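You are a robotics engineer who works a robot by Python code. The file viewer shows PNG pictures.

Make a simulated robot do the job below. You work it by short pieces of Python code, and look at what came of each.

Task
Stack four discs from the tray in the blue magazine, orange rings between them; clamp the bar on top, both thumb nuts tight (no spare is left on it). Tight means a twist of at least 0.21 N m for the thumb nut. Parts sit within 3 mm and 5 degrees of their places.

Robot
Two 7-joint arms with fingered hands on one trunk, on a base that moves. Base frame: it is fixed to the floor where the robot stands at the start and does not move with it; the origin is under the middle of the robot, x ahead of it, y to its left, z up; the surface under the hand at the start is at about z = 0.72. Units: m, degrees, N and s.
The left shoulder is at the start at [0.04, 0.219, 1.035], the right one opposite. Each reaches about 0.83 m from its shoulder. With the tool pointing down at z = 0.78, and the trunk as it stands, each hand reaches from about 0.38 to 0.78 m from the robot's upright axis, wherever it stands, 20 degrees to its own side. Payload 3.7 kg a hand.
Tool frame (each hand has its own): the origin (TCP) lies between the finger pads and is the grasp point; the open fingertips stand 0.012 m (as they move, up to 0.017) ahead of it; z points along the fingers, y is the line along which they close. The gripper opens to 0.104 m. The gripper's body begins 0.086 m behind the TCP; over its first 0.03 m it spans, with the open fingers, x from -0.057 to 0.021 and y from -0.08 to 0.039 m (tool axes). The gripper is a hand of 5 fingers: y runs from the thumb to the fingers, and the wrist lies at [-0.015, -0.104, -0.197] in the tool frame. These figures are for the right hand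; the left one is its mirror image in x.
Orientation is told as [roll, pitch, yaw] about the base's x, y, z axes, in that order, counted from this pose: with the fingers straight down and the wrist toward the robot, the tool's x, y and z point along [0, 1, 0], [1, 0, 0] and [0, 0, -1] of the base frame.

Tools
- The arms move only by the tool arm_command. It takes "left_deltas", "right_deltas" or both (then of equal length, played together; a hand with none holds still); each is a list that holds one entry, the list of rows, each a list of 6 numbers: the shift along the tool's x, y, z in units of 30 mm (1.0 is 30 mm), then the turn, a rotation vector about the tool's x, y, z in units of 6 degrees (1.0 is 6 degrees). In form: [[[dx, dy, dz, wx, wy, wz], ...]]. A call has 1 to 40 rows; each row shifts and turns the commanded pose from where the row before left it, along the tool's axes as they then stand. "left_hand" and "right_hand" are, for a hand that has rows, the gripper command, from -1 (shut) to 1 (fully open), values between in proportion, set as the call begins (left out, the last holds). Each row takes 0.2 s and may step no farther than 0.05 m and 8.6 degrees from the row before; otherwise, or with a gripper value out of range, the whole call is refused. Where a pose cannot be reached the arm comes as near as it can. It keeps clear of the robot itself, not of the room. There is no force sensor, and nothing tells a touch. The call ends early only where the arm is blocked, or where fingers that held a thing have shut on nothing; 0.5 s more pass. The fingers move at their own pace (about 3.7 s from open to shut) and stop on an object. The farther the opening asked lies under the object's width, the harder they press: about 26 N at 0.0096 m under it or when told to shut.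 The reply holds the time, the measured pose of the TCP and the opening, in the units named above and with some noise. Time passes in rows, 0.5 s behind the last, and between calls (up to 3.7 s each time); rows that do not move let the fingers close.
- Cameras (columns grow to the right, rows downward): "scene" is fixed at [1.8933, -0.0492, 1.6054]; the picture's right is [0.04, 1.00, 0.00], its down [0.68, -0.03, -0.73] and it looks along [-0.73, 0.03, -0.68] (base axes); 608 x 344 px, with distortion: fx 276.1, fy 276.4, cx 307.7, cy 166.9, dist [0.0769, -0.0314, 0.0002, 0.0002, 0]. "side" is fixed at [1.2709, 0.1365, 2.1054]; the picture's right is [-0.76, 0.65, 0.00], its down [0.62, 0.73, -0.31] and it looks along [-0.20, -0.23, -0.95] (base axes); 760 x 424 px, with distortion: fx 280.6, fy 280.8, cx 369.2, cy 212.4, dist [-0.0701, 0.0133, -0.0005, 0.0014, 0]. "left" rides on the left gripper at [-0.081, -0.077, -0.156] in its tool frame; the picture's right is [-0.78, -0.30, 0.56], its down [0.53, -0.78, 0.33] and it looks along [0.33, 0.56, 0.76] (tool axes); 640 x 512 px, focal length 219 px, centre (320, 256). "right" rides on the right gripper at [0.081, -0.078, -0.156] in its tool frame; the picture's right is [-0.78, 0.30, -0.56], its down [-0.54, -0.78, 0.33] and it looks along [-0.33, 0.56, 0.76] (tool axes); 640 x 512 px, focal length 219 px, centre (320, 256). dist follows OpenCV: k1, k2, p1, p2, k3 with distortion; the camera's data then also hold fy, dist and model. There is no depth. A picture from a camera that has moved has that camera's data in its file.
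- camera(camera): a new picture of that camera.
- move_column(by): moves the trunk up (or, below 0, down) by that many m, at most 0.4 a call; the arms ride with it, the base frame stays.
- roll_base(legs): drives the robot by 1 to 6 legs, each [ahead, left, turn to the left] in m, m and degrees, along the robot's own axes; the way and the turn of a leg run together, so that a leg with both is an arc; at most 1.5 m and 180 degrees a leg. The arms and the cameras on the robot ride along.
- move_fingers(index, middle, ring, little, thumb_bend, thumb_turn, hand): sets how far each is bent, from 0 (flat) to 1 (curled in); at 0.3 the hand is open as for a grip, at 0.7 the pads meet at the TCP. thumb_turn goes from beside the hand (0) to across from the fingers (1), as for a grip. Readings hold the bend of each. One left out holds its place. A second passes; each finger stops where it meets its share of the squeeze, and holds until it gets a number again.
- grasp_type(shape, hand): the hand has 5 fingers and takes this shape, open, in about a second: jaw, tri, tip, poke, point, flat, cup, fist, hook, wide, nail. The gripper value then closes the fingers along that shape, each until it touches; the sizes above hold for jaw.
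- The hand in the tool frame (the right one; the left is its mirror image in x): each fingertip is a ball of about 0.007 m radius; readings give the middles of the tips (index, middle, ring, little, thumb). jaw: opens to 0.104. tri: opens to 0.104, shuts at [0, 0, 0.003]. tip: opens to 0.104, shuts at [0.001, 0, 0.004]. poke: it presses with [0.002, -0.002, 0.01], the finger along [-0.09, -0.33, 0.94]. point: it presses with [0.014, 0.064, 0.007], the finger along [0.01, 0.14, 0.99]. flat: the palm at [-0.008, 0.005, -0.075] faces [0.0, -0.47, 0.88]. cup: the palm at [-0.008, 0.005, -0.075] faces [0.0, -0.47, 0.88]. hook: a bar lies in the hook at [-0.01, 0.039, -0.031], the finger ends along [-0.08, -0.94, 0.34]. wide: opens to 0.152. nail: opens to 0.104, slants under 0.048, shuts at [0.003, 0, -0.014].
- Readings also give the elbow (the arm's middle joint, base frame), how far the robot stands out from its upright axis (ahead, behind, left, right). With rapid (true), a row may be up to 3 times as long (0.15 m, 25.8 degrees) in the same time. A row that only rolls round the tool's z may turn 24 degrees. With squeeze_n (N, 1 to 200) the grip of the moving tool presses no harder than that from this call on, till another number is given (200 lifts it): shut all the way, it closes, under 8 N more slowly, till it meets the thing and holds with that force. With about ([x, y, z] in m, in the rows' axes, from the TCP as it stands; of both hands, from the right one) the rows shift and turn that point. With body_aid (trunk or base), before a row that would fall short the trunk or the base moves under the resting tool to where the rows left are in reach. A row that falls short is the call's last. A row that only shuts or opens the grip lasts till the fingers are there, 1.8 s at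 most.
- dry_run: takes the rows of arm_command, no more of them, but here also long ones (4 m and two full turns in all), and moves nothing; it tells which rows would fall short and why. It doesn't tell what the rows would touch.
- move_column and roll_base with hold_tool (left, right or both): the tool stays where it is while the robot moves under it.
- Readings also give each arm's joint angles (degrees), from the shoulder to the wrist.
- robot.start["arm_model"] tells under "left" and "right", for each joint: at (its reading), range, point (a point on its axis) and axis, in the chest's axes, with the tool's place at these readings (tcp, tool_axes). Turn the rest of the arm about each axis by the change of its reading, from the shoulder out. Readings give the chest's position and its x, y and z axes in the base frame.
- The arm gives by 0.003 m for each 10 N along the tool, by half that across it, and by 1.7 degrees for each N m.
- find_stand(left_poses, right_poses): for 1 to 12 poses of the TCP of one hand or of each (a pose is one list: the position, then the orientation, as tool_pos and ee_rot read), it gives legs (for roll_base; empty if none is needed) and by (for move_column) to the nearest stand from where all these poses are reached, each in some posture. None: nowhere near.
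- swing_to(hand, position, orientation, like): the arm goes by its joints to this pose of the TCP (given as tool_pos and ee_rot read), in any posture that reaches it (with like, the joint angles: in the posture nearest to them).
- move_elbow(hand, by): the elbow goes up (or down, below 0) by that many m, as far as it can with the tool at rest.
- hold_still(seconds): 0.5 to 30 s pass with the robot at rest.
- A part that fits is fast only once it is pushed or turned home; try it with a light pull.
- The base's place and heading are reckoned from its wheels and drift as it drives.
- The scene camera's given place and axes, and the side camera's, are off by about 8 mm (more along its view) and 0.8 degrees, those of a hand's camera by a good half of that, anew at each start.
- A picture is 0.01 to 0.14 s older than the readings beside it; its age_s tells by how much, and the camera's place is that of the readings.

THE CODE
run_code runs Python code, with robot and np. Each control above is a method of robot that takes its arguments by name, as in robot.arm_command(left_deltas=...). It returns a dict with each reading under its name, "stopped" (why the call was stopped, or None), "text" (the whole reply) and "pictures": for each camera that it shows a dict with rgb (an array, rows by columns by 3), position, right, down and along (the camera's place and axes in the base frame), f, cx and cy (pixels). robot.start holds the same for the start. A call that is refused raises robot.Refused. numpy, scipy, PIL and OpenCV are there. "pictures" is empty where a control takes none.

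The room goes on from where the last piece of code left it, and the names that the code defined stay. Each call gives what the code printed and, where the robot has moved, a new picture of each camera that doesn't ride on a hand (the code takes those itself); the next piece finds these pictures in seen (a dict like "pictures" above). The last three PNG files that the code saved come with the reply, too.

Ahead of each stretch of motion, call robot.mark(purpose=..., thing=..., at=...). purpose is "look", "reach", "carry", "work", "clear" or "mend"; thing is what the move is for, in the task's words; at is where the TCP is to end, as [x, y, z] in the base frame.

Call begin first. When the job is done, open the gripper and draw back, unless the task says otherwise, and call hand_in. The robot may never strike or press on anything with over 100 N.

Request:
begin()

```text
The code runs in /workdir/runs/start0.
time: 0.0
left_tool_pos: [0.4996, 0.3369, 1.0841]
left_ee_rot: [0.0, 0.0, 0.0]
left_gripper_width: 0.1037
left_shape: jaw
left_bend: [0.3, 0.3, 0.3, 0.3, 0.3, 0.97]
left_fingertips: [[-0.0056, 0.058, 0.0037], [0.0107, 0.0592, 0.0034], [0.0283, 0.0599, 0.0002], [0.0428, 0.0569, -0.0189], [0.0003, -0.0593, 0.0019]]
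left_joint angles: [110.5, 59.6, -70.0, 92.1, 81.9, -95.9, 30.7]
left_elbow: [0.2057, 0.4827, 1.1028]
right_tool_pos: [0.2963, -0.3504, 1.0601]
right_ee_rot: [0.0, 0.0, -0.1]
right_gripper_width: 0.1036
right_shape: jaw
right_bend: [0.3, 0.3, 0.3, 0.3, 0.3, 0.97]
right_fingertips: [[0.0053, 0.058, 0.003], [-0.0115, 0.0589, 0.0036], [-0.0274, 0.0592, 0.0001], [-0.0428, 0.0572, -0.0197], [0.0002, -0.0586, 0.0018]]
right_joint angles: [22.0, 93.2, 32.2, 127.6, -76.9, 101.5, -139.8]
right_elbow: [0.0464, -0.5349, 1.0707]
trunk travel left (down, up): [-0.272, 0.199]
robot x, y, heading: [-0.0006, 0.0034, -0.2]
stands out: [0.576, 0.411, 0.554, 0.604]
chest position: [-0.0005, -0.0009, 1.0346]
chest axes: [[1.0, 0.0, -0.0003], [0.0, 1.0, 0.0002], [0.0003, -0.0002, 1.0]]
at 0 s; pictures: scene, side
```

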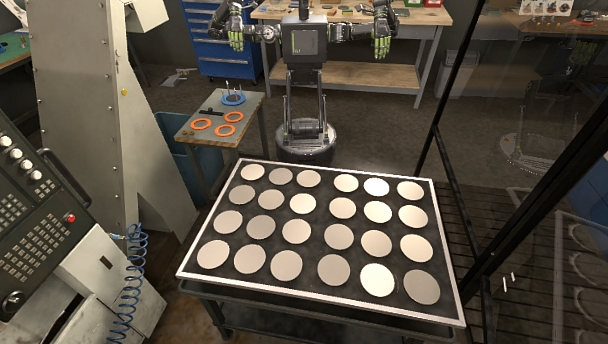

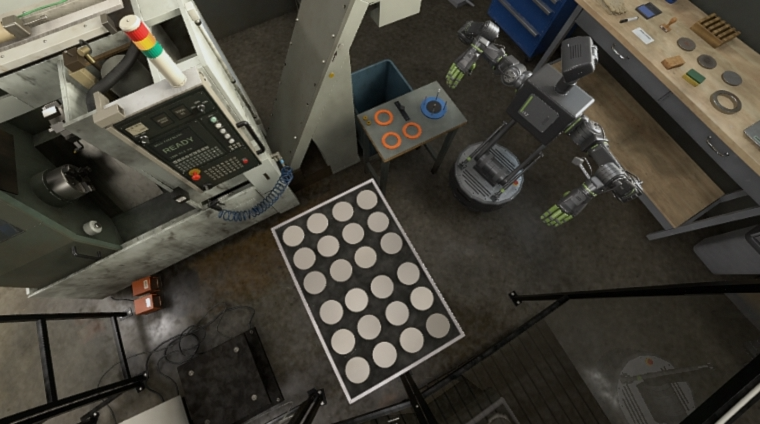

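```python
from PIL import Image
import cv2, os
print(robot.start.keys())
print(robot.start['arm_model'])
P={}
for c in ['scene','side','left','right']:
    r=robot.camera(camera=c)
    p=r['pictures'][c]; P[c]=p
    print(c,{k:v for k,v in p.items() if k!='rgb'})
def crop(p,box,s,name):
    im=Image.fromarray(p['rgb'] if isinstance(p,dict) else p).crop(box); im=im.resize((im.width*s,im.height*s),Image.BICUBIC); im.save(name)
crop(P['scene'],(160,70,280,160),8,'a.png')
crop(P['side'],(345,70,475,170),8,'b.png')
Image.fromarray(np.hstack([P['left']['rgb'],P['right']['rgb']])).save('c.png')
```

```text
dict_keys(['stopped', 'text', 'time', 'left_tool_pos', 'left_ee_rot', 'left_gripper_width', 'left_shape', 'left_bend', 'left_fingertips', 'left_joint angles', 'left_elbow', 'right_tool_pos', 'right_ee_rot', 'right_gripper_width', 'right_shape', 'right_bend', 'right_fingertips', 'right_joint angles', 'right_elbow', 'trunk travel left (down, up)', 'robot x, y, heading', 'stands out', 'chest position', 'chest axes', 'pictures', 'arm_model'])
{'left': {'at': [110.48, 59.61, -70.0, 92.08, 81.92, -95.89, 30.67], 'range': [[-66.0, 170.0], [-23.0, 147.0], [-147.0, 147.0], [2.0, 144.0], [-164.0, 164.0], [-115.0, 115.0], [-172.0, 172.0]], 'point': [[0.0397, 0.1509, 0.0006], [0.0397, 0.2194, 0.0005], [0.0848, 0.3015, 0.0174], [0.2028, 0.4835, 0.0688], [0.271, 0.453, 0.1287], [0.3948, 0.3522, 0.2477], [0.4279, 0.3522, 0.2038]], 'axis': [[0.0, -1.0, 0.0002], [-0.3502, 0.0002, 0.9367], [-0.4738, -0.8627, -0.1769], [0.6054, -0.1731, -0.7769], [-0.622, 0.5061, -0.5975], [-0.4066, -0.8608, -0.306], [-0.6019, 0.0004, 0.7986]], 'slides': [False, False, False, False, False, False, False], 'tcp': [0.4993, 0.3371, 0.0505], 'tool_axes': [[-0.0008, 1.0, -0.0012], [1.0, 0.0008, 0.0001], [0.0001, -0.0012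, -1.0]]}, 'right': {'at': [21.98, 93.2, 32.19, 127.63, -76.88, 101.53, -139.78], 'range': [[-66.0, 170.0], [-23.0, 147.0], [-147.0, 147.0], [2.0, 144.0], [-164.0, 164.0], [-115.0, 115.0], [-172.0, 172.0]], 'point': [[0.0397, -0.1504, 0.0006], [0.0397, -0.2189, 0.0006], [0.0377, -0.3139, 0.0056], [0.0448, -0.535, 0.0333], [0.0963, -0.4911, 0.1012], [0.1911, -0.365, 0.2226], [0.2243, -0.365, 0.1787]], 'axis': [[0.0, -1.0, 0.0002], [-0.9272, -0.0001, -0.3745], [-0.0209, -0.9984, 0.052], [-0.8104, 0.0474, 0.584], [0.4765, 0.6333, 0.6098], [-0.516, 0.763, -0.3893], [0.6022, -0.0001, -0.7983]], 'slides': [False, False, False, False, False, False, False], 'tcp': [0.2957, -0.35, 0.0254], 'tool_axes': [[-0.0007, 1.0, -0.0006], [1.0, 0.0007, 0.0005], [0.0005, -0.0006, -1.0]]}}
scene {'position': array([ 1.8933, -0.0492,  1.6054]), 'right': array([0.0433, 0.9991, 0.    ]), 'down': array([ 0.678 , -0.0294, -0.7345]), 'along': array([-0.7338,  0.0318, -0.6786]), 'f': 276.1, 'cx': 307.7, 'cy': 166.9, 'fy': 276.4, 'dist': array([ 0.0769, -0.0314,  0.0002,  0.0002,  0.    ]), 'model': 'radial', 'age_s': 0.059}
side {'position': array([1.2709, 0.1365, 2.1054]), 'right': array([-0.7631,  0.6463,  0.    ]), 'down': array([ 0.6152,  0.7264, -0.3063]), 'along': array([-0.198 , -0.2338, -0.9519]), 'f': 280.6, 'cx': 369.2, 'cy': 212.4, 'fy': 280.8, 'dist': array([-0.0701,  0.0133, -0.0005,  0.0014,  0.    ]), 'model': 'radial', 'age_s': 0.084}
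left {'position': array([0.4208, 0.2553, 1.2399]), 'right': array([-0.2961, -0.777 , -0.5555]), 'down': array([-0.7778,  0.5337, -0.3318]), 'along': array([ 0.5543,  0.3338, -0.7624]), 'f': 219.1, 'cx': 320.0, 'cy': 256.0, 'age_s': 0.032}
right {'position': array([ 0.2174, -0.2692,  1.2147]), 'right': array([ 0.2956, -0.7774,  0.5553]), 'down': array([-0.7776, -0.5335, -0.3328]), 'along': array([ 0.555 , -0.3334, -0.7621]), 'f': 219.1, 'cx': 320.0, 'cy': 256.0, 'age_s': 0.024}
at 0 s; pictures: a.png, b.png, c.png
```

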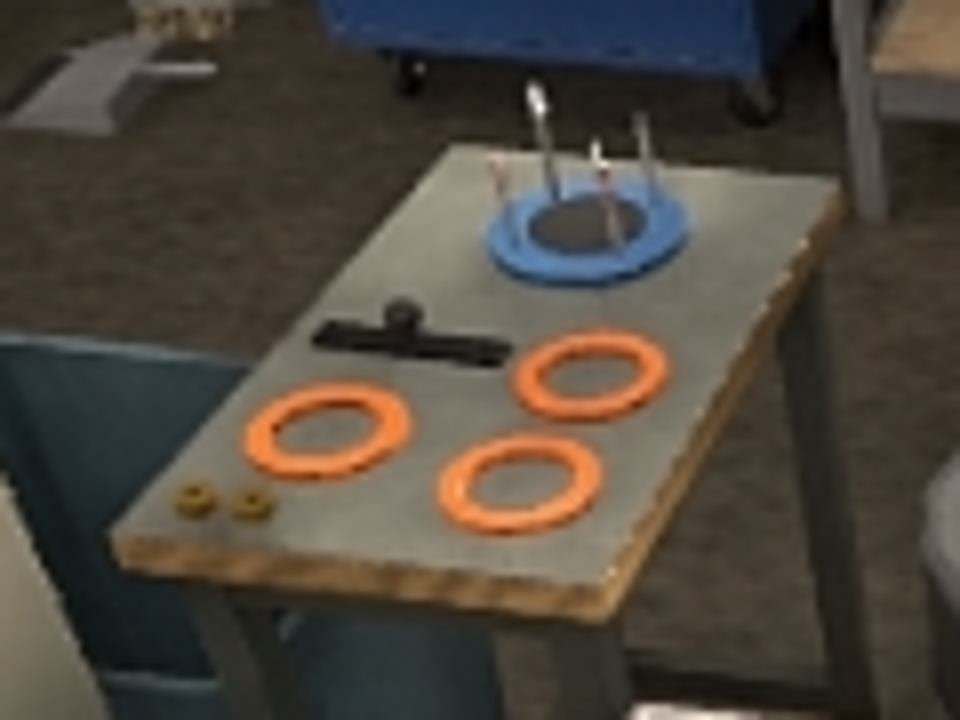

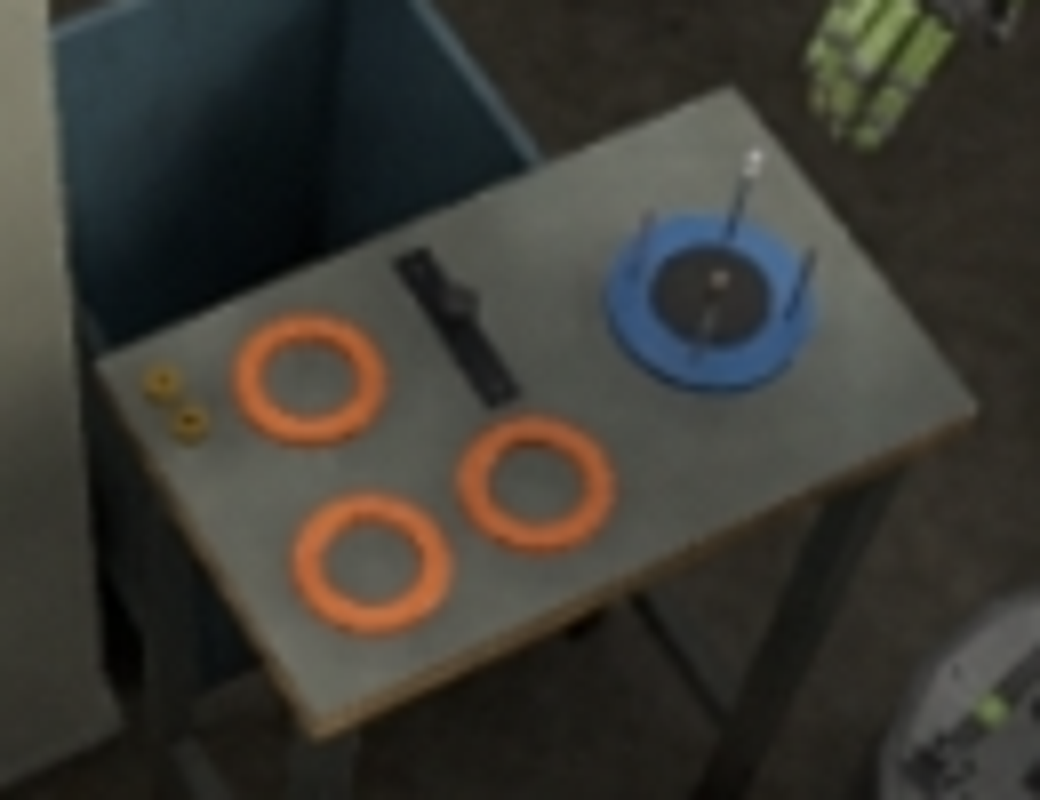

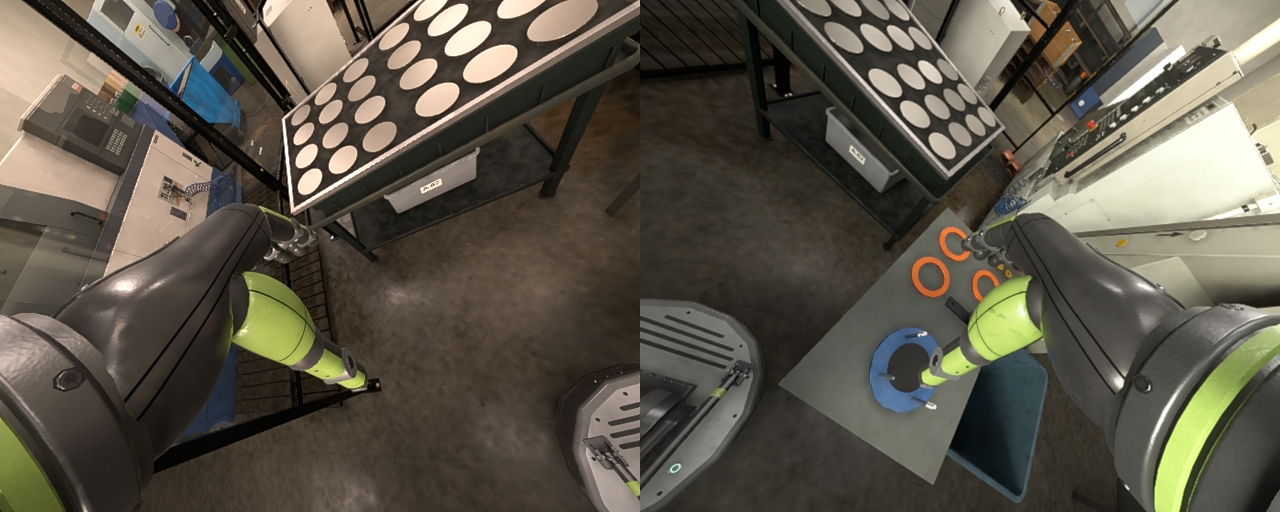

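```python
from scipy.spatial.transform import Rotation as Rot
from scipy.optimize import least_squares
def shot(c,n=4):
    ps=[robot.camera(camera=c)['pictures'][c] for i in range(n)]
    p=dict(ps[-1]); p['rgb']=np.mean([q['rgb'].astype(float) for q in ps],0).round().astype(np.uint8)
    for k in ['position','right','down','along']: p[k]=np.mean([q[k] for q in ps],0)
    return p
def KD(p):
    K=np.array([[p['f'],0,p['cx']],[0,p.get('fy',p['f']),p['cy']],[0,0,1.]]); D=np.array(p.get('dist',np.zeros(5)),float); return K,D
def Rc(p):
    R=np.array([p['right'],p['down'],p['along']]); u,s,v=np.linalg.svd(R); return u@v
def proj(p,X):
    X=np.atleast_2d(X).astype(float); K,D=KD(p); Y=(X-p['position'])@Rc(p).T
    return cv2.projectPoints(Y,np.zeros(3),np.zeros(3),K,D)[0][:,0]
def ray(p,uv):
    K,D=KD(p); n=cv2.undistortPoints(np.array(uv,float).reshape(-1,1,2),K,D)[:,0]
    d=np.c_[n,np.ones(len(n))]@Rc(p); return d/np.linalg.norm(d,axis=1)[:,None]
def onz(p,uv,z):
    d=ray(p,uv); return p['position']+d*((z-p['position'][2])/d[:,2])[:,None]
def tri(obs):
    A=np.zeros((3,3));b=np.zeros(3)
    for p,uv in obs:
        d=ray(p,uv)[0]; M=np.eye(3)-np.outer(d,d); A+=M;b+=M@p['position']
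    X=np.linalg.solve(A,b); return X,[np.round(proj(p,X)[0]-uv,1) for p,uv in obs]
def crop(p,box,s,name,grid=0):
    from PIL import ImageDraw
    im=Image.fromarray(p['rgb'] if isinstance(p,dict) else p).crop(box); im=im.resize((im.width*s,im.height*s),Image.BICUBIC)
    if grid:
        d=ImageDraw.Draw(im)
        for x in range(-(-box[0]//grid)*grid,box[2],grid):
            X=(x-box[0]+.5)*s; d.line([(X,0),(X,8)],fill=(255,255,0)); d.text((X+2,8),str(x),fill=(255,255,0))
        for y in range(-(-box[1]//grid)*grid,box[3],grid):
            Y=(y-box[1]+.5)*s; d.line([(0,Y),(8,Y)],fill=(255,255,0)); d.text((10,Y-5),str(y),fill=(255,255,0))
    im.save(name); return im
np.set_printoptions(precision=4,suppress=True,linewidth=160)
P0={c:shot(c,6) for c in ['scene','side','left','right']}
crop(P0['right'],(200,200,400,430),5,'a.png',20)
crop(P0['scene'],(165,145,475,335),4,'b.png',20)
crop(P0['left'],(270,0,640,230),3,'c.png',20)
```

```text
at 0 s; pictures: a.png, b.png, c.png
```

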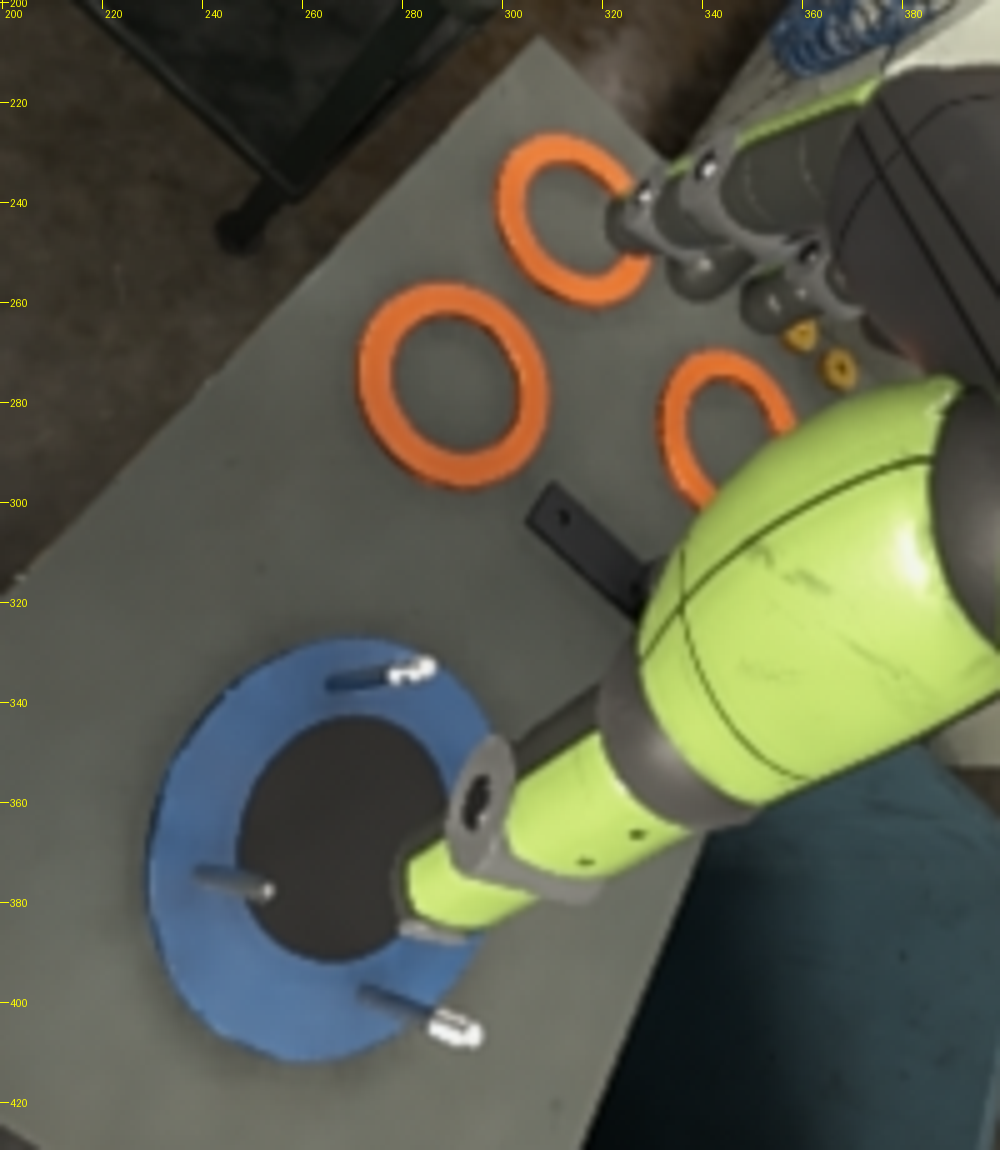

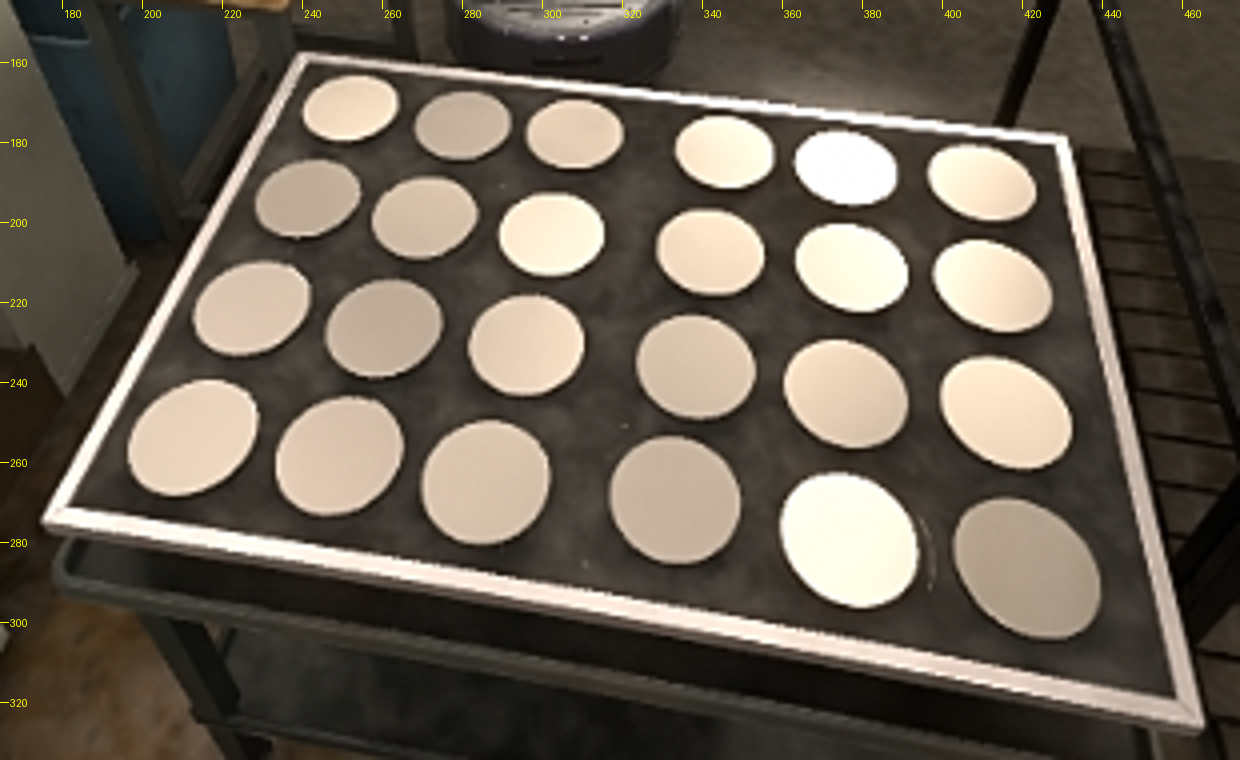

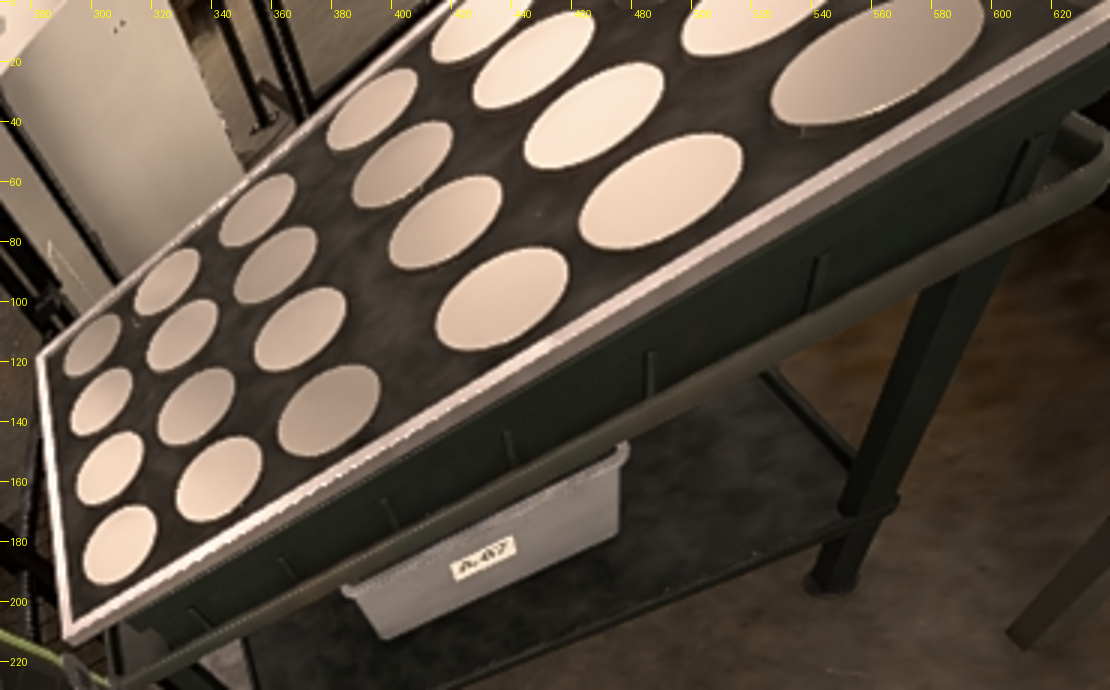

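```python
crop(P0['side'],(260,170,475,410),5,'a.png',20)
crop(P0['right'],(130,0,380,200),5,'b.png',20)
def ell(p,thr=110,amin=100):
    g=cv2.cvtColor(p['rgb'],cv2.COLOR_RGB2GRAY); s=4
    G=cv2.resize(g,None,fx=s,fy=s,interpolation=cv2.INTER_CUBIC)
    cs,_=cv2.findContours((G>thr).astype(np.uint8),cv2.RETR_LIST,cv2.CHAIN_APPROX_NONE)
    out=[]
    for c in cs:
        if len(c)<30: continue
        a=cv2.contourArea(c)
        if a<amin*s*s: continue
        e=cv2.fitEllipse(c)
        if abs(np.pi*e[1][0]*e[1][1]/4/a-1)<0.012: out.append((((np.array(e[0])+.5)/s-.5),(c[:,0]+.5)/s-.5))
    return out
E={c:ell(P0[c]) for c in P0}
for c in E:
    print(c,len(E[c]))
print(tri([(P0['scene'],(252,171)),(P0['side'],(367,199)),(P0['right'],(302,145))]))
print(tri([(P0['scene'],(410,190)),(P0['side'],(438,326)),(P0['left'],(309.5,181))]))
print(tri([(P0['scene'],(233,98)),(P0['side'],(433.5,106.5)),(P0['right'],(268,367))]))
print(tri([(P0['scene'],(233.5,116.5)),(P0['side'],(411.5,130)),(P0['right'],(290,276.5))]))
```

```text
scene 24
side 30
left 18
right 15
(array([ 0.9431, -0.2692,  0.7125]), [array([-0. , -0.2]), array([-0.1,  0.2]), array([0. , 0.2])])
(array([1.1041, 0.4181, 0.7294]), [array([-0.7, -0.9]), array([-1.8, -0.2]), array([-1.6,  1.7])])
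(array([ 0.2592, -0.4623,  0.7177]), [array([-0.7, -0.3]), array([0. , 0.3]), array([-1.3, -0.2])])
(array([ 0.4715, -0.4276,  0.7134]), [array([-0.5, -0.2]), array([0.1, 0.3]), array([-0.5, -0. ])])
at 0 s; pictures: a.png, b.png
```

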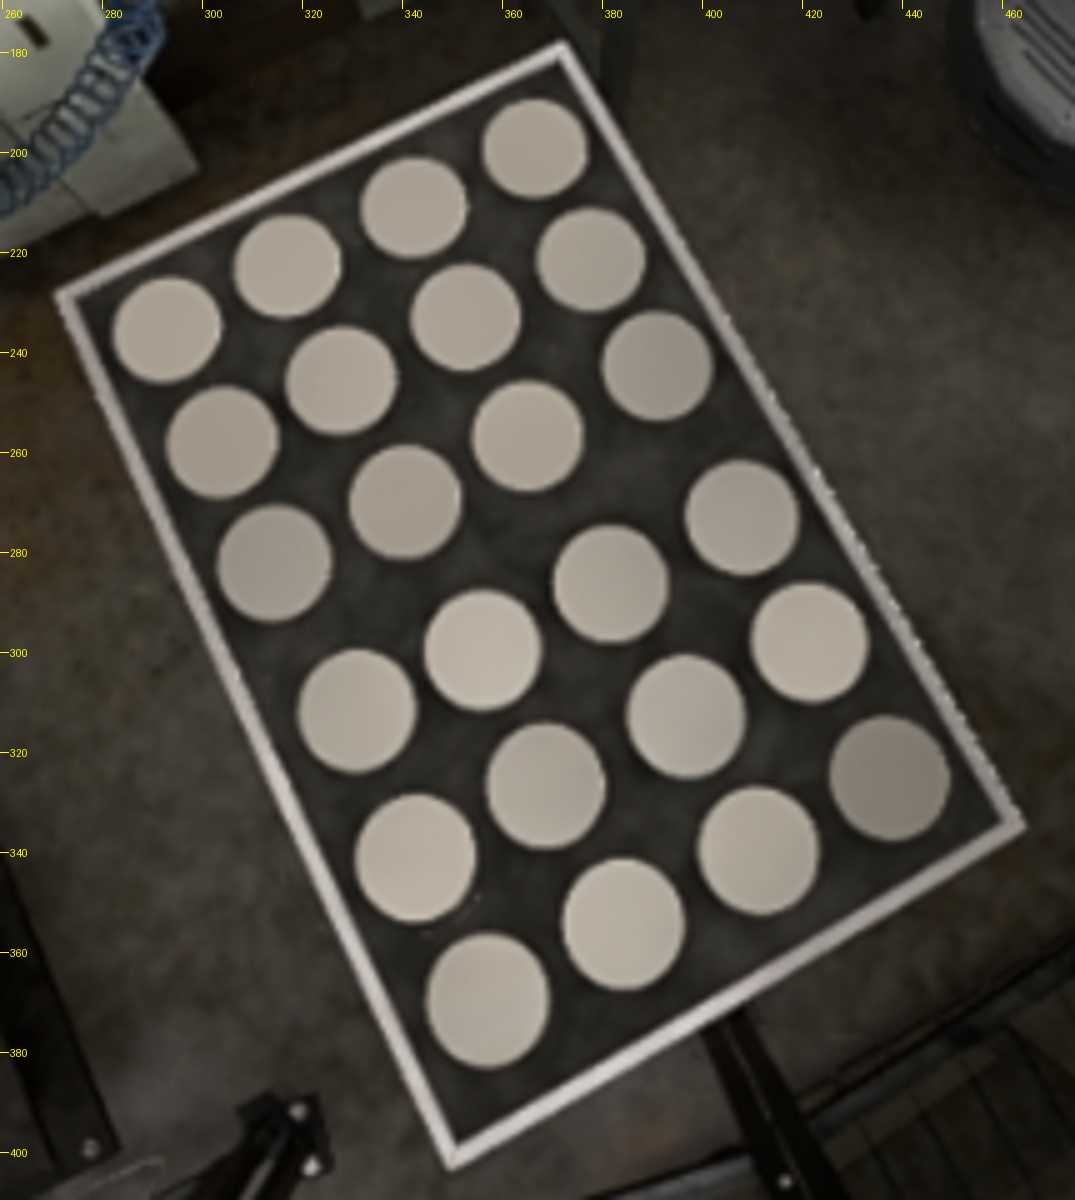

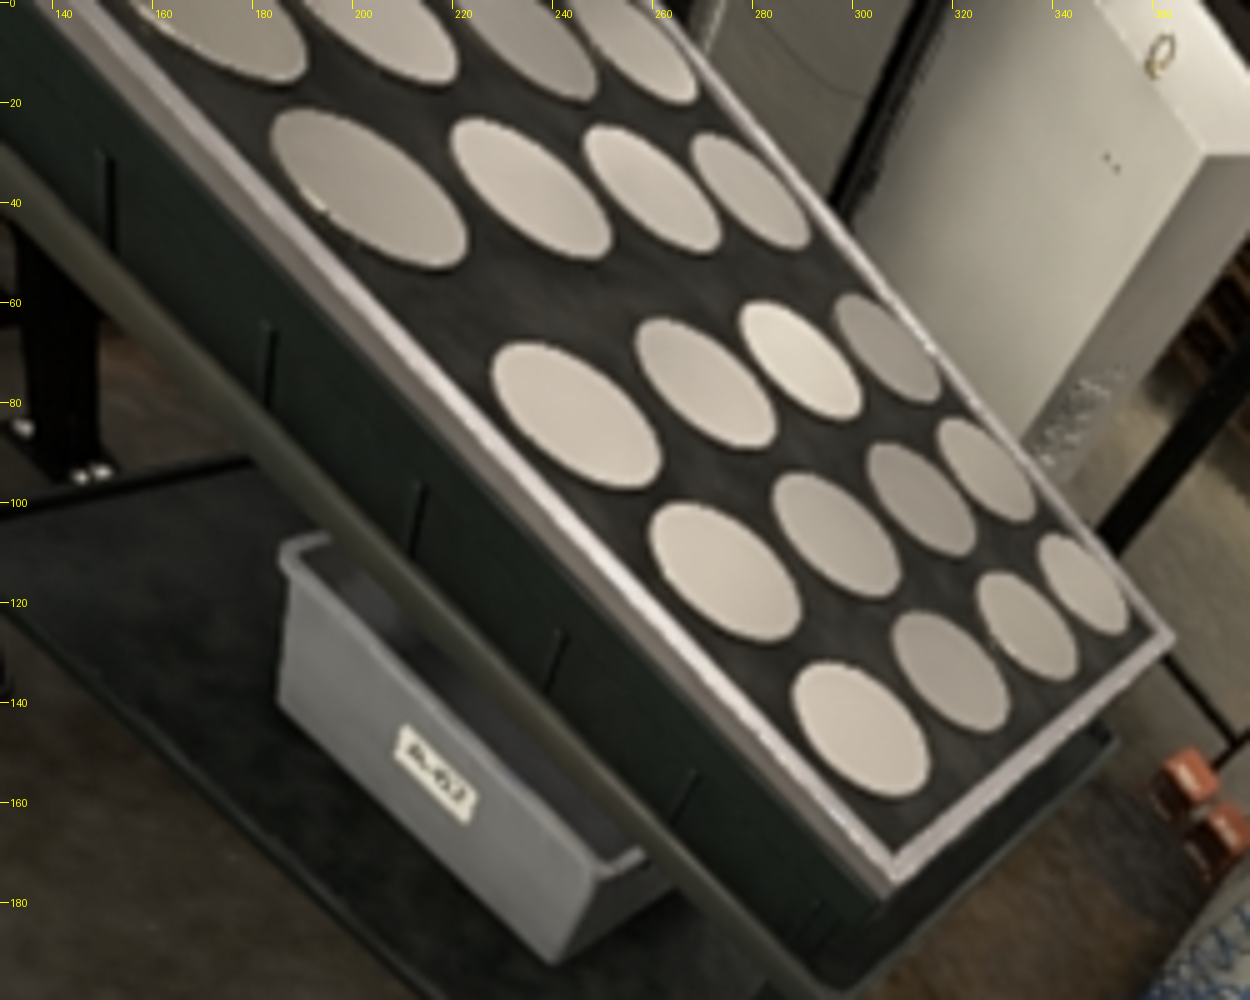

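```python
def adj(p,d):
    q=dict(p); R=Rc(p); q['position']=p['position']+d[:3]@R
    R2=Rot.from_rotvec(d[3:6]).as_matrix().T@R
    q['right'],q['down'],q['along']=R2; return q
C=np.array([onz(P0['side'],e[0],0.72)[0] for e in E['side']])
C=np.array([c for c,e in zip(C,E['side']) if 275<e[0][0]<460 and 185<e[0][1]<390 and len(e[1])<500])
print(len(C))
obs=[]
for c in E:
    for e in E[c]:
        X=onz(P0[c],e[1],0.72); m=(X.max(0)+X.min(0))/2
        d=np.linalg.norm(C-m,axis=1); i=d.argmin()
        if d[i]<0.05 and 0.09<np.ptp(X[:,0])<0.14: obs.append((c,i,e[1][::12]))
print(len(obs))
cams=['scene','side','left','right']
pts=[ # table corners, ring centres etc.
 {'scene':(160+452/8-.5,70+146/8-.5),'side':(345+730/8-.5,70+85/8-.5),'right':(294,485)},
 {'scene':(160+840/8-.5,70+177/8-.5),'side':(345+978/8-.5,70+408/8-.5),'right':(139.5,384)},
 {'scene':(160+606/8-.5,70+587/8-.5),'side':(345+314/8-.5,70+725/8-.5),'right':(200+539/5-.5,200+35/5-.5)},
 {'scene':(160+591/8-.5,70+375/8-.5),'side':(345+536/8-.5,70+484/8-.5),'right':(200+454/5-.5,200+385/5-.5)},
 {'scene':(160+521/8-.5,70+483/8-.5),'side':(345+372/8-.5,70+563/8-.5),'right':(200+575/5-.5,200+220/5-.5)},
 {'scene':(160+196/8-.5,70+497/8-.5),'side':(345+162/8-.5,70+381/8-.5),'right':(200+841/5-.5,200+368/5-.5)},
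]
def res(x):
    Q={c:adj(P0[c],x[6*k:6*k+6]) for k,c in enumerate(cams)}
    z,r=x[24:26]; cc=x[26:26+2*len(C)].reshape(-1,2); X=x[26+2*len(C):].reshape(-1,3)
    o=[]
    for c,i,uv in obs:
        W=onz(Q[c],uv,z); v=W[:,:2]-cc[i]; n=np.linalg.norm(v,axis=1); W2=np.c_[cc[i]+v/n[:,None]*r,np.full(len(v),z)]
        o.append(np.linalg.norm(proj(Q[c],W2)-uv,axis=1)*np.sign(n-r)/1.0)
    for k,d in enumerate(pts):
        for c in d: o.append((proj(Q[c],X[k])[0]-d[c])/0.5)
    for k in range(4):
        f=1 if k<2 else .55
        o.append(x[6*k:6*k+3]/(np.array([.005,.005,.008])*f)); o.append(x[6*k+3:6*k+6]/np.radians(.5*f))
    return np.concatenate(o)
X0=[tri([(P0[c],d[c]) for c in d])[0] for d in pts]
x0=np.r_[np.zeros(24),.72,.058,C[:,:2].ravel(),np.ravel(X0)]
s=least_squares(res,x0,x_scale=0.01); x=s.x
print(np.sqrt(np.mean(s.fun**2)))
for k,c in enumerate(cams): print(c,x[6*k:6*k+3],np.degrees(x[6*k+3:6*k+6]))
print(x[24:26]); DC=x[26:26+2*len(C)].reshape(-1,2); print(DC[np.argsort(DC[:,0])]); print(x[26+2*len(C):].reshape(-1,3))
ADJ={c:x[6*k:6*k+6].copy() for k,c in enumerate(cams)}
Q0={c:adj(P0[c],ADJ[c]) for c in cams}
```

```text
24
77
0.32365540591493924
scene [ 0.0012 -0.0071  0.0023] [ 0.0056 -0.4521  0.1454]
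side [-0.0001 -0.0026 -0.0015] [ 0.1276 -0.1095 -0.1758]
left [-0.0016  0.002   0.0122] [-0.4994  0.221   0.5259]
right [0.004  0.0011 0.0008] [0.417  0.3397 0.2258]
[0.7234 0.0546]
[[ 0.9457 -0.2742]
 [ 0.9805 -0.1444]
 [ 1.0016 -0.0175]
 [ 1.0371  0.1484]
 [ 1.0664  0.2768]
 [ 1.0836 -0.3056]
 [ 1.0934  0.4148]
 [ 1.1166 -0.1802]
 [ 1.1458 -0.0472]
 [ 1.1758  0.1139]
 [ 1.2007  0.2518]
 [ 1.2228 -0.3394]
 [ 1.2282  0.3826]
 [ 1.253  -0.21  ]
 [ 1.2782 -0.074 ]
 [ 1.3086  0.0822]
 [ 1.3413  0.2138]
 [ 1.3576 -0.3656]
 [ 1.3639  0.3497]
 [ 1.382  -0.2365]
 [ 1.4125 -0.1094]
 [ 1.4344  0.049 ]
 [ 1.473   0.186 ]
 [ 1.4988  0.3204]]
[[ 0.0991 -0.6107  0.7174]
 [ 0.1732 -0.275   0.7206]
 [ 0.7216 -0.3904  0.7187]
 [ 0.4746 -0.4324  0.7246]
 [ 0.6098 -0.4595  0.7253]
 [ 0.6292 -0.6696  0.7343]]
at 0 s; pictures: none, as the robot has not moved
```

```python
from PIL import ImageDraw
def rect(p,z,xr,yr,res=0.0005,name=None,grid=0.02):
    # up = +x, left = +y
    xs=np.arange(xr[1],xr[0],-res); ys=np.arange(yr[1],yr[0],-res)
    Xg,Yg=np.meshgrid(xs,ys,indexing='ij'); W=np.c_[Xg.ravel(),Yg.ravel(),np.full(Xg.size,z)]
    Y=(W-p['position'])@Rc(p).T; a=Y[:,0]/Y[:,2]; b=Y[:,1]/Y[:,2]; K,D=KD(p); r2=a*a+b*b; f=1+D[0]*r2+D[1]*r2*r2
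    a2=a*f+2*D[2]*a*b+D[3]*(r2+2*a*a); b2=b*f+D[2]*(r2+2*b*b)+2*D[3]*a*b
    u=(K[0,0]*a2+K[0,2]); v=(K[1,1]*b2+K[1,2]); u[Y[:,2]<=0]=-10
    im=cv2.remap(p['rgb'],u.reshape(Xg.shape).astype(np.float32),v.reshape(Xg.shape).astype(np.float32),cv2.INTER_CUBIC)
    im=Image.fromarray(im)
    if grid:
        d=ImageDraw.Draw(im)
        for x in np.arange(np.ceil(xr[0]/grid)*grid,xr[1],grid):
            Y=(xr[1]-x)/res; d.line([(0,Y),(8,Y)],fill=(255,255,0)); d.text((10,Y-5),'%.3f'%x,fill=(255,255,0))
        for y in np.arange(np.ceil(yr[0]/grid)*grid,yr[1],grid):
            X=(yr[1]-y)/res; d.line([(X,0),(X,8)],fill=(255,255,0)); d.text((X-14,10),'%.3f'%y,fill=(255,255,0))
    if name: im.save(name)
    return im
rect(Q0['right'],0.727,(0.08,0.75),(-0.75,-0.25),0.0006,'a.png',0.05)
rect(Q0['side'],0.727,(0.08,0.75),(-0.75,-0.25),0.0006,'b.png',0.05)
rect(Q0['scene'],0.727,(0.08,0.75),(-0.75,-0.25),0.0006,'c.png',0.05)
sc=lambda u,v:(Q0['scene'],(160+u/8-.5,70+v/8-.5)); sd=lambda u,v:(Q0['side'],(345+u/8-.5,70+v/8-.5)); rt=lambda u,v:(Q0['right'],(200+u/5-.5,200+v/5-.5))
print('studA top',tri([sc(597,143),sd(720,275),rt(428,665)]))
print('studA bot',tri([sc(619,253),sd(697,360),rt(333,684)]))
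print('studB top',tri([sc(535,86),sd(755,153),rt(473,1035)]))
print('studB bot',tri([sc(556,198),sd(731,239),rt(366,993)]))
print('postC top',tri([sc(640,117),sd(812,250),rt(265,890)]))
print('postC bot',tri([sc(654,201),sd(792,318),rt(200,874)]))
print('postD top',tri([sc(497,160),sd(650,212)]))
print('postD bot',tri([sc(519,247),sd(634,281)]))
print('knob',tri([sc(402,312),sd(458,300)]))
```

```text
studA top (array([ 0.3175, -0.4341,  0.8268]), [array([-0.1, -0. ]), array([0.1, 0.2]), array([0.4, 0.2])])
studA bot (array([ 0.316 , -0.4335,  0.7345]), [array([ 0.2, -0. ]), array([-0.1, -0. ]), array([0.2, 0.2])])
studB top (array([ 0.2175, -0.4977,  0.8239]), [array([-0.2,  0.1]), array([ 0.2, -0.2]), array([-0.4, -0.8])])
studB bot (array([ 0.2164, -0.499 ,  0.7299]), [array([ 0.2, -0.1]), array([-0.4, -0.1]), array([-0.5,  0.3])])
postC top (array([ 0.2346, -0.4172,  0.8059]), [array([-0.1,  0. ]), array([0.2, 0.1]), array([ 0.6, -0.1])])
postC bot (array([ 0.2341, -0.4161,  0.734 ]), [array([0.4, 0.1]), array([-0.1, -0.1]), array([0.7, 0.3])])
postD top (array([ 0.302 , -0.5152,  0.8065]), [array([-0.1, -0. ]), array([0.1, 0.1])])
postD bot (array([ 0.3008, -0.5144,  0.7327]), [array([-0., -0.]), array([0., 0.])])
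knob (array([ 0.4252, -0.5745,  0.7509]), [array([-0.2, -0.1]), array([0.1, 0.2])])
at 0 s; pictures: a.png, b.png, c.png
```

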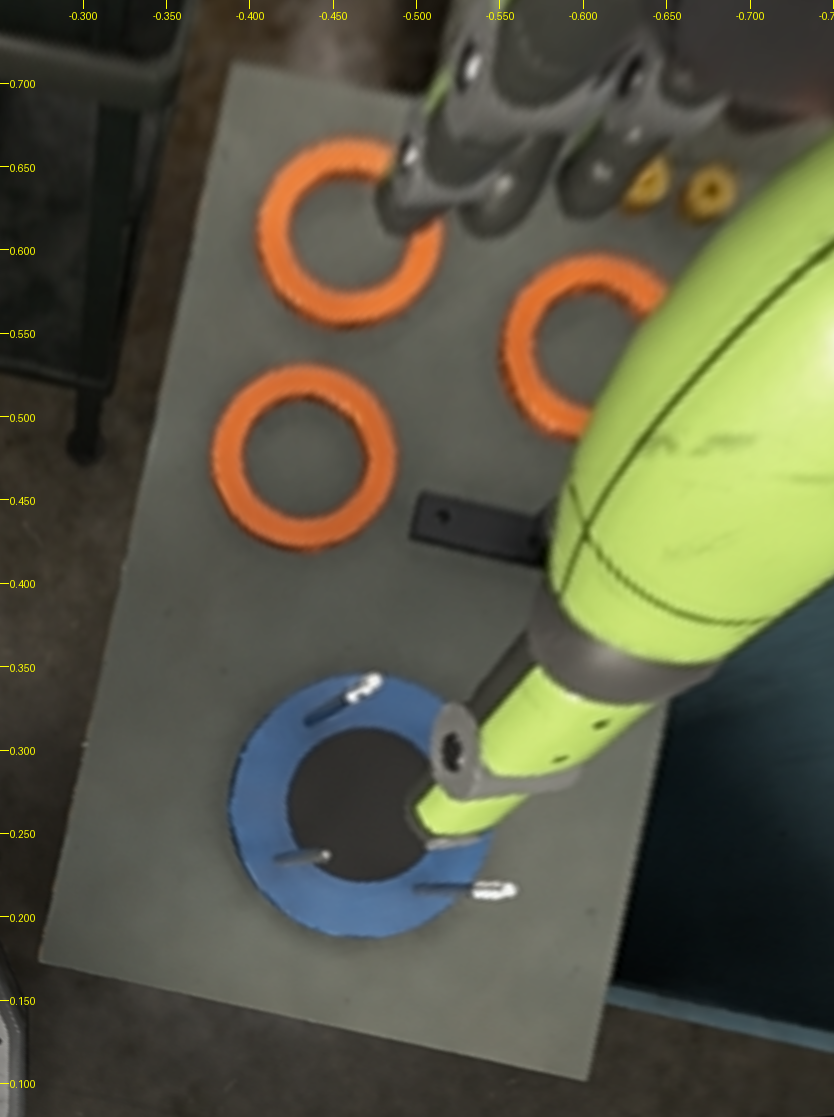

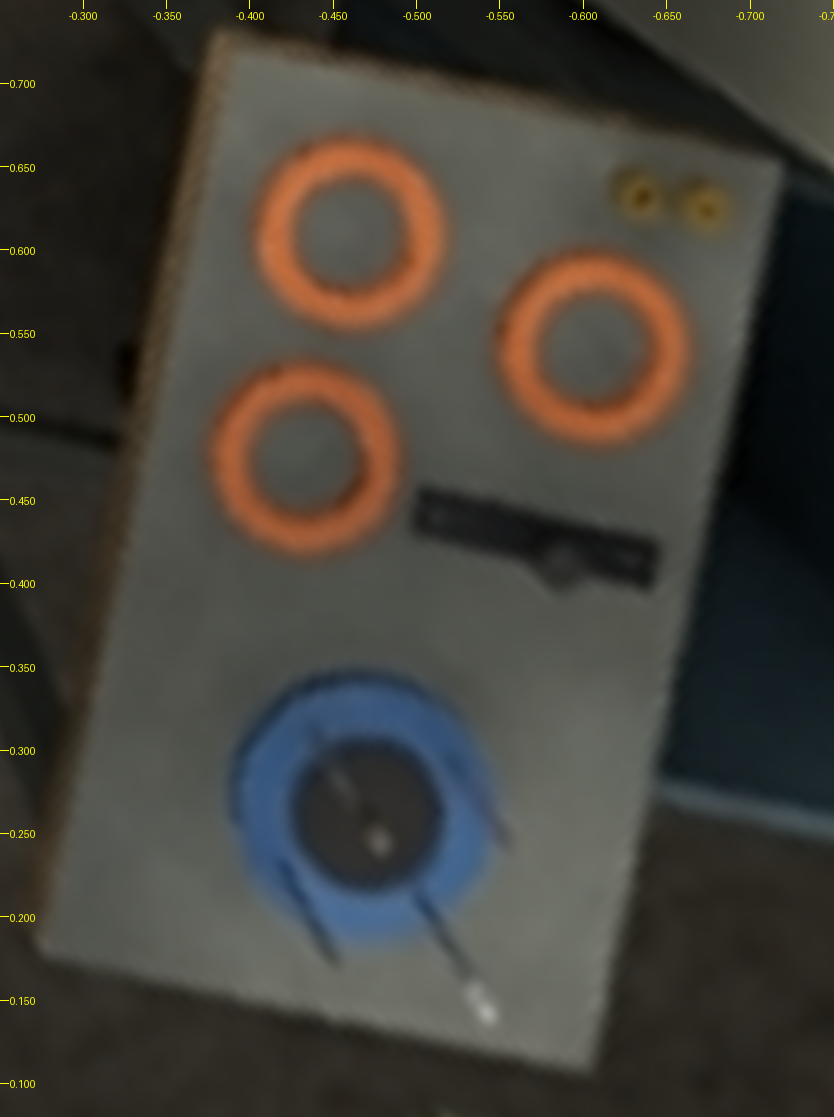

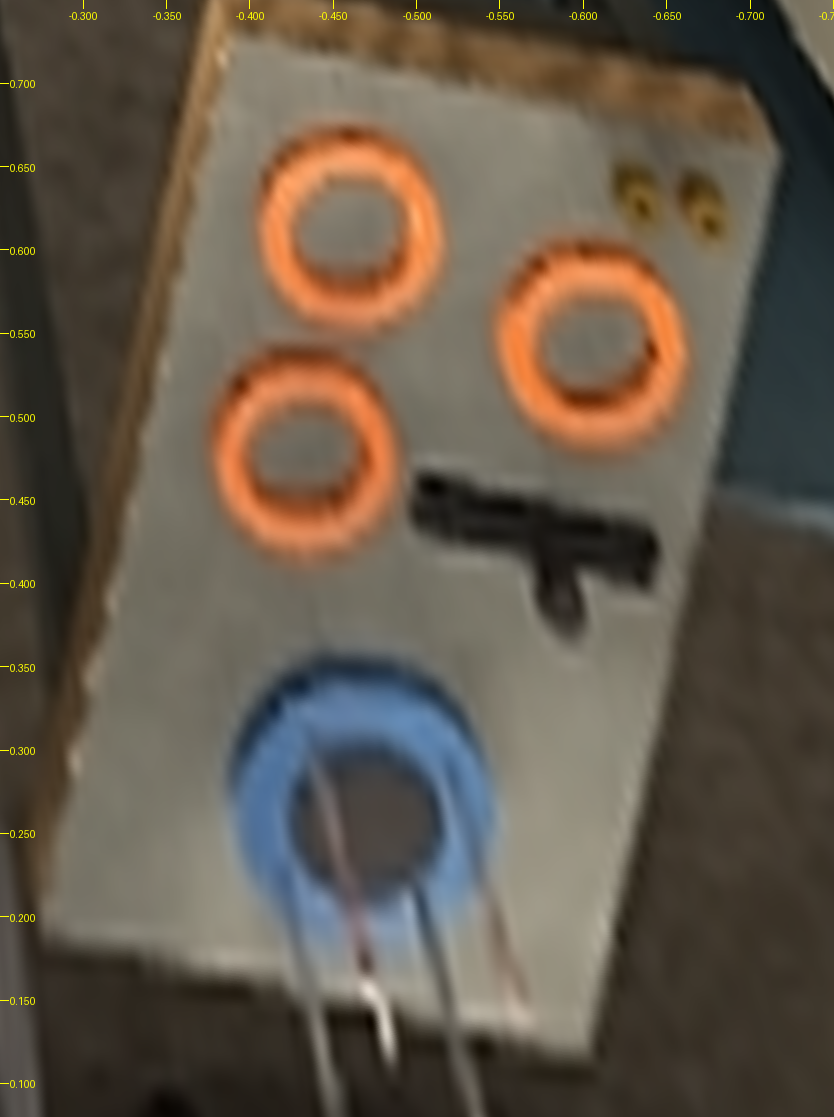

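```python
R0=np.array([[0,1,0],[1,0,0],[0,0,-1.]]).T
def Rtool(rpy): return Rot.from_euler('xyz',rpy,degrees=True).as_matrix()@R0
def rpy_of(R): return Rot.from_matrix(R@R0.T).as_euler('xyz',degrees=True)
AM=robot.start['arm_model']
def rod(a,t):
    K=np.array([[0,-a[2],a[1]],[a[2],0,-a[0]],[-a[1],a[0],0]]); return np.eye(3)+np.sin(t)*K+(1-np.cos(t))*K@K
AMn={h:dict(at=np.array(m['at']),pt=np.array(m['point']),ax=np.array(m['axis'])/np.linalg.norm(m['axis'],axis=1)[:,None],tcp=np.array(m['tcp']),R=np.array(m['tool_axes']).T,rng=np.array(m['range'])) for h,m in AM.items()}
def fk(h,q):
    m=AMn[h]; R=np.eye(3); t=np.zeros(3); J=[]
    for i in range(7):
        J.append((R@m['pt'][i]+t,R@m['ax'][i]))
        Ri=rod(m['ax'][i],np.radians(q[i]-m['at'][i])); t=t+R@(m['pt'][i]-Ri@m['pt'][i]); R=R@Ri
    return R@m['tcp']+t,R@m['R'],J
def ik(h,p,R,q0,it=60):
    q=np.array(q0,float); rng=AMn[h]['rng']; mid=rng.mean(1); hw=np.ptp(rng,axis=1)/2
    for k in range(it):
        pp,RR,J=fk(h,q); e=np.r_[p-pp,0.3*Rot.from_matrix(R@RR.T).as_rotvec()]
        Jm=np.array([np.r_[np.cross(a,pp-o),0.3*a] for o,a in J]).T
        Ji=Jm.T@np.linalg.inv(Jm@Jm.T+1e-4*np.eye(6))
        g=-((q-mid)/hw)**7*0.15*(k<it-8)
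        dq=Ji@e+(np.eye(7)-Ji@Jm)@g; dq*=min(1,0.3/max(1e-9,abs(dq).max()))
        q=np.clip(q+np.degrees(dq),rng[:,0]+2,rng[:,1]-2)
    return q,np.linalg.norm(e),np.minimum(q-rng[:,0],rng[:,1]-q).min()
def tochest(st,p,R):
    Rb=Rot.from_euler('z',st[2],degrees=True).as_matrix(); return Rb.T@(np.array(p)-[st[0],st[1],st[3]]),Rb.T@R
poses=[[0.267,-0.466,0.745,0,0,8],[0.267,-0.466,0.87,0,0,8],[0.9457,-0.274,0.73,0,0,-45],[0.9805,-0.144,0.73,0,0,35],[1.0016,-0.0175,0.73,0,0,35],[1.0836,-0.3056,0.73,0,0,-45],[0.629,-0.67,0.73,0,0,-20],[0.425,-0.574,0.745,0,0,-12],[0.217,-0.498,0.82,0,0,-150],[0.217,-0.498,0.82,0,0,30]]
print(robot.find_stand(right_poses=poses)['text'])
rect(Q0['side'],0.0,(-0.6,1.6),(-1.1,1.0),0.002,'a.png',0.2)
rect(Q0['side'],0.72,(-0.6,1.6),(-1.1,1.0),0.002,'b.png',0.2)
crop(P0['scene'],(200,0,420,175),5,'c.png',20)
```

```text
legs: [[0.525, -0.075, 0.0]]
by: 0.0
at 0 s; pictures: scene, side, a.png, b.png, c.png
```

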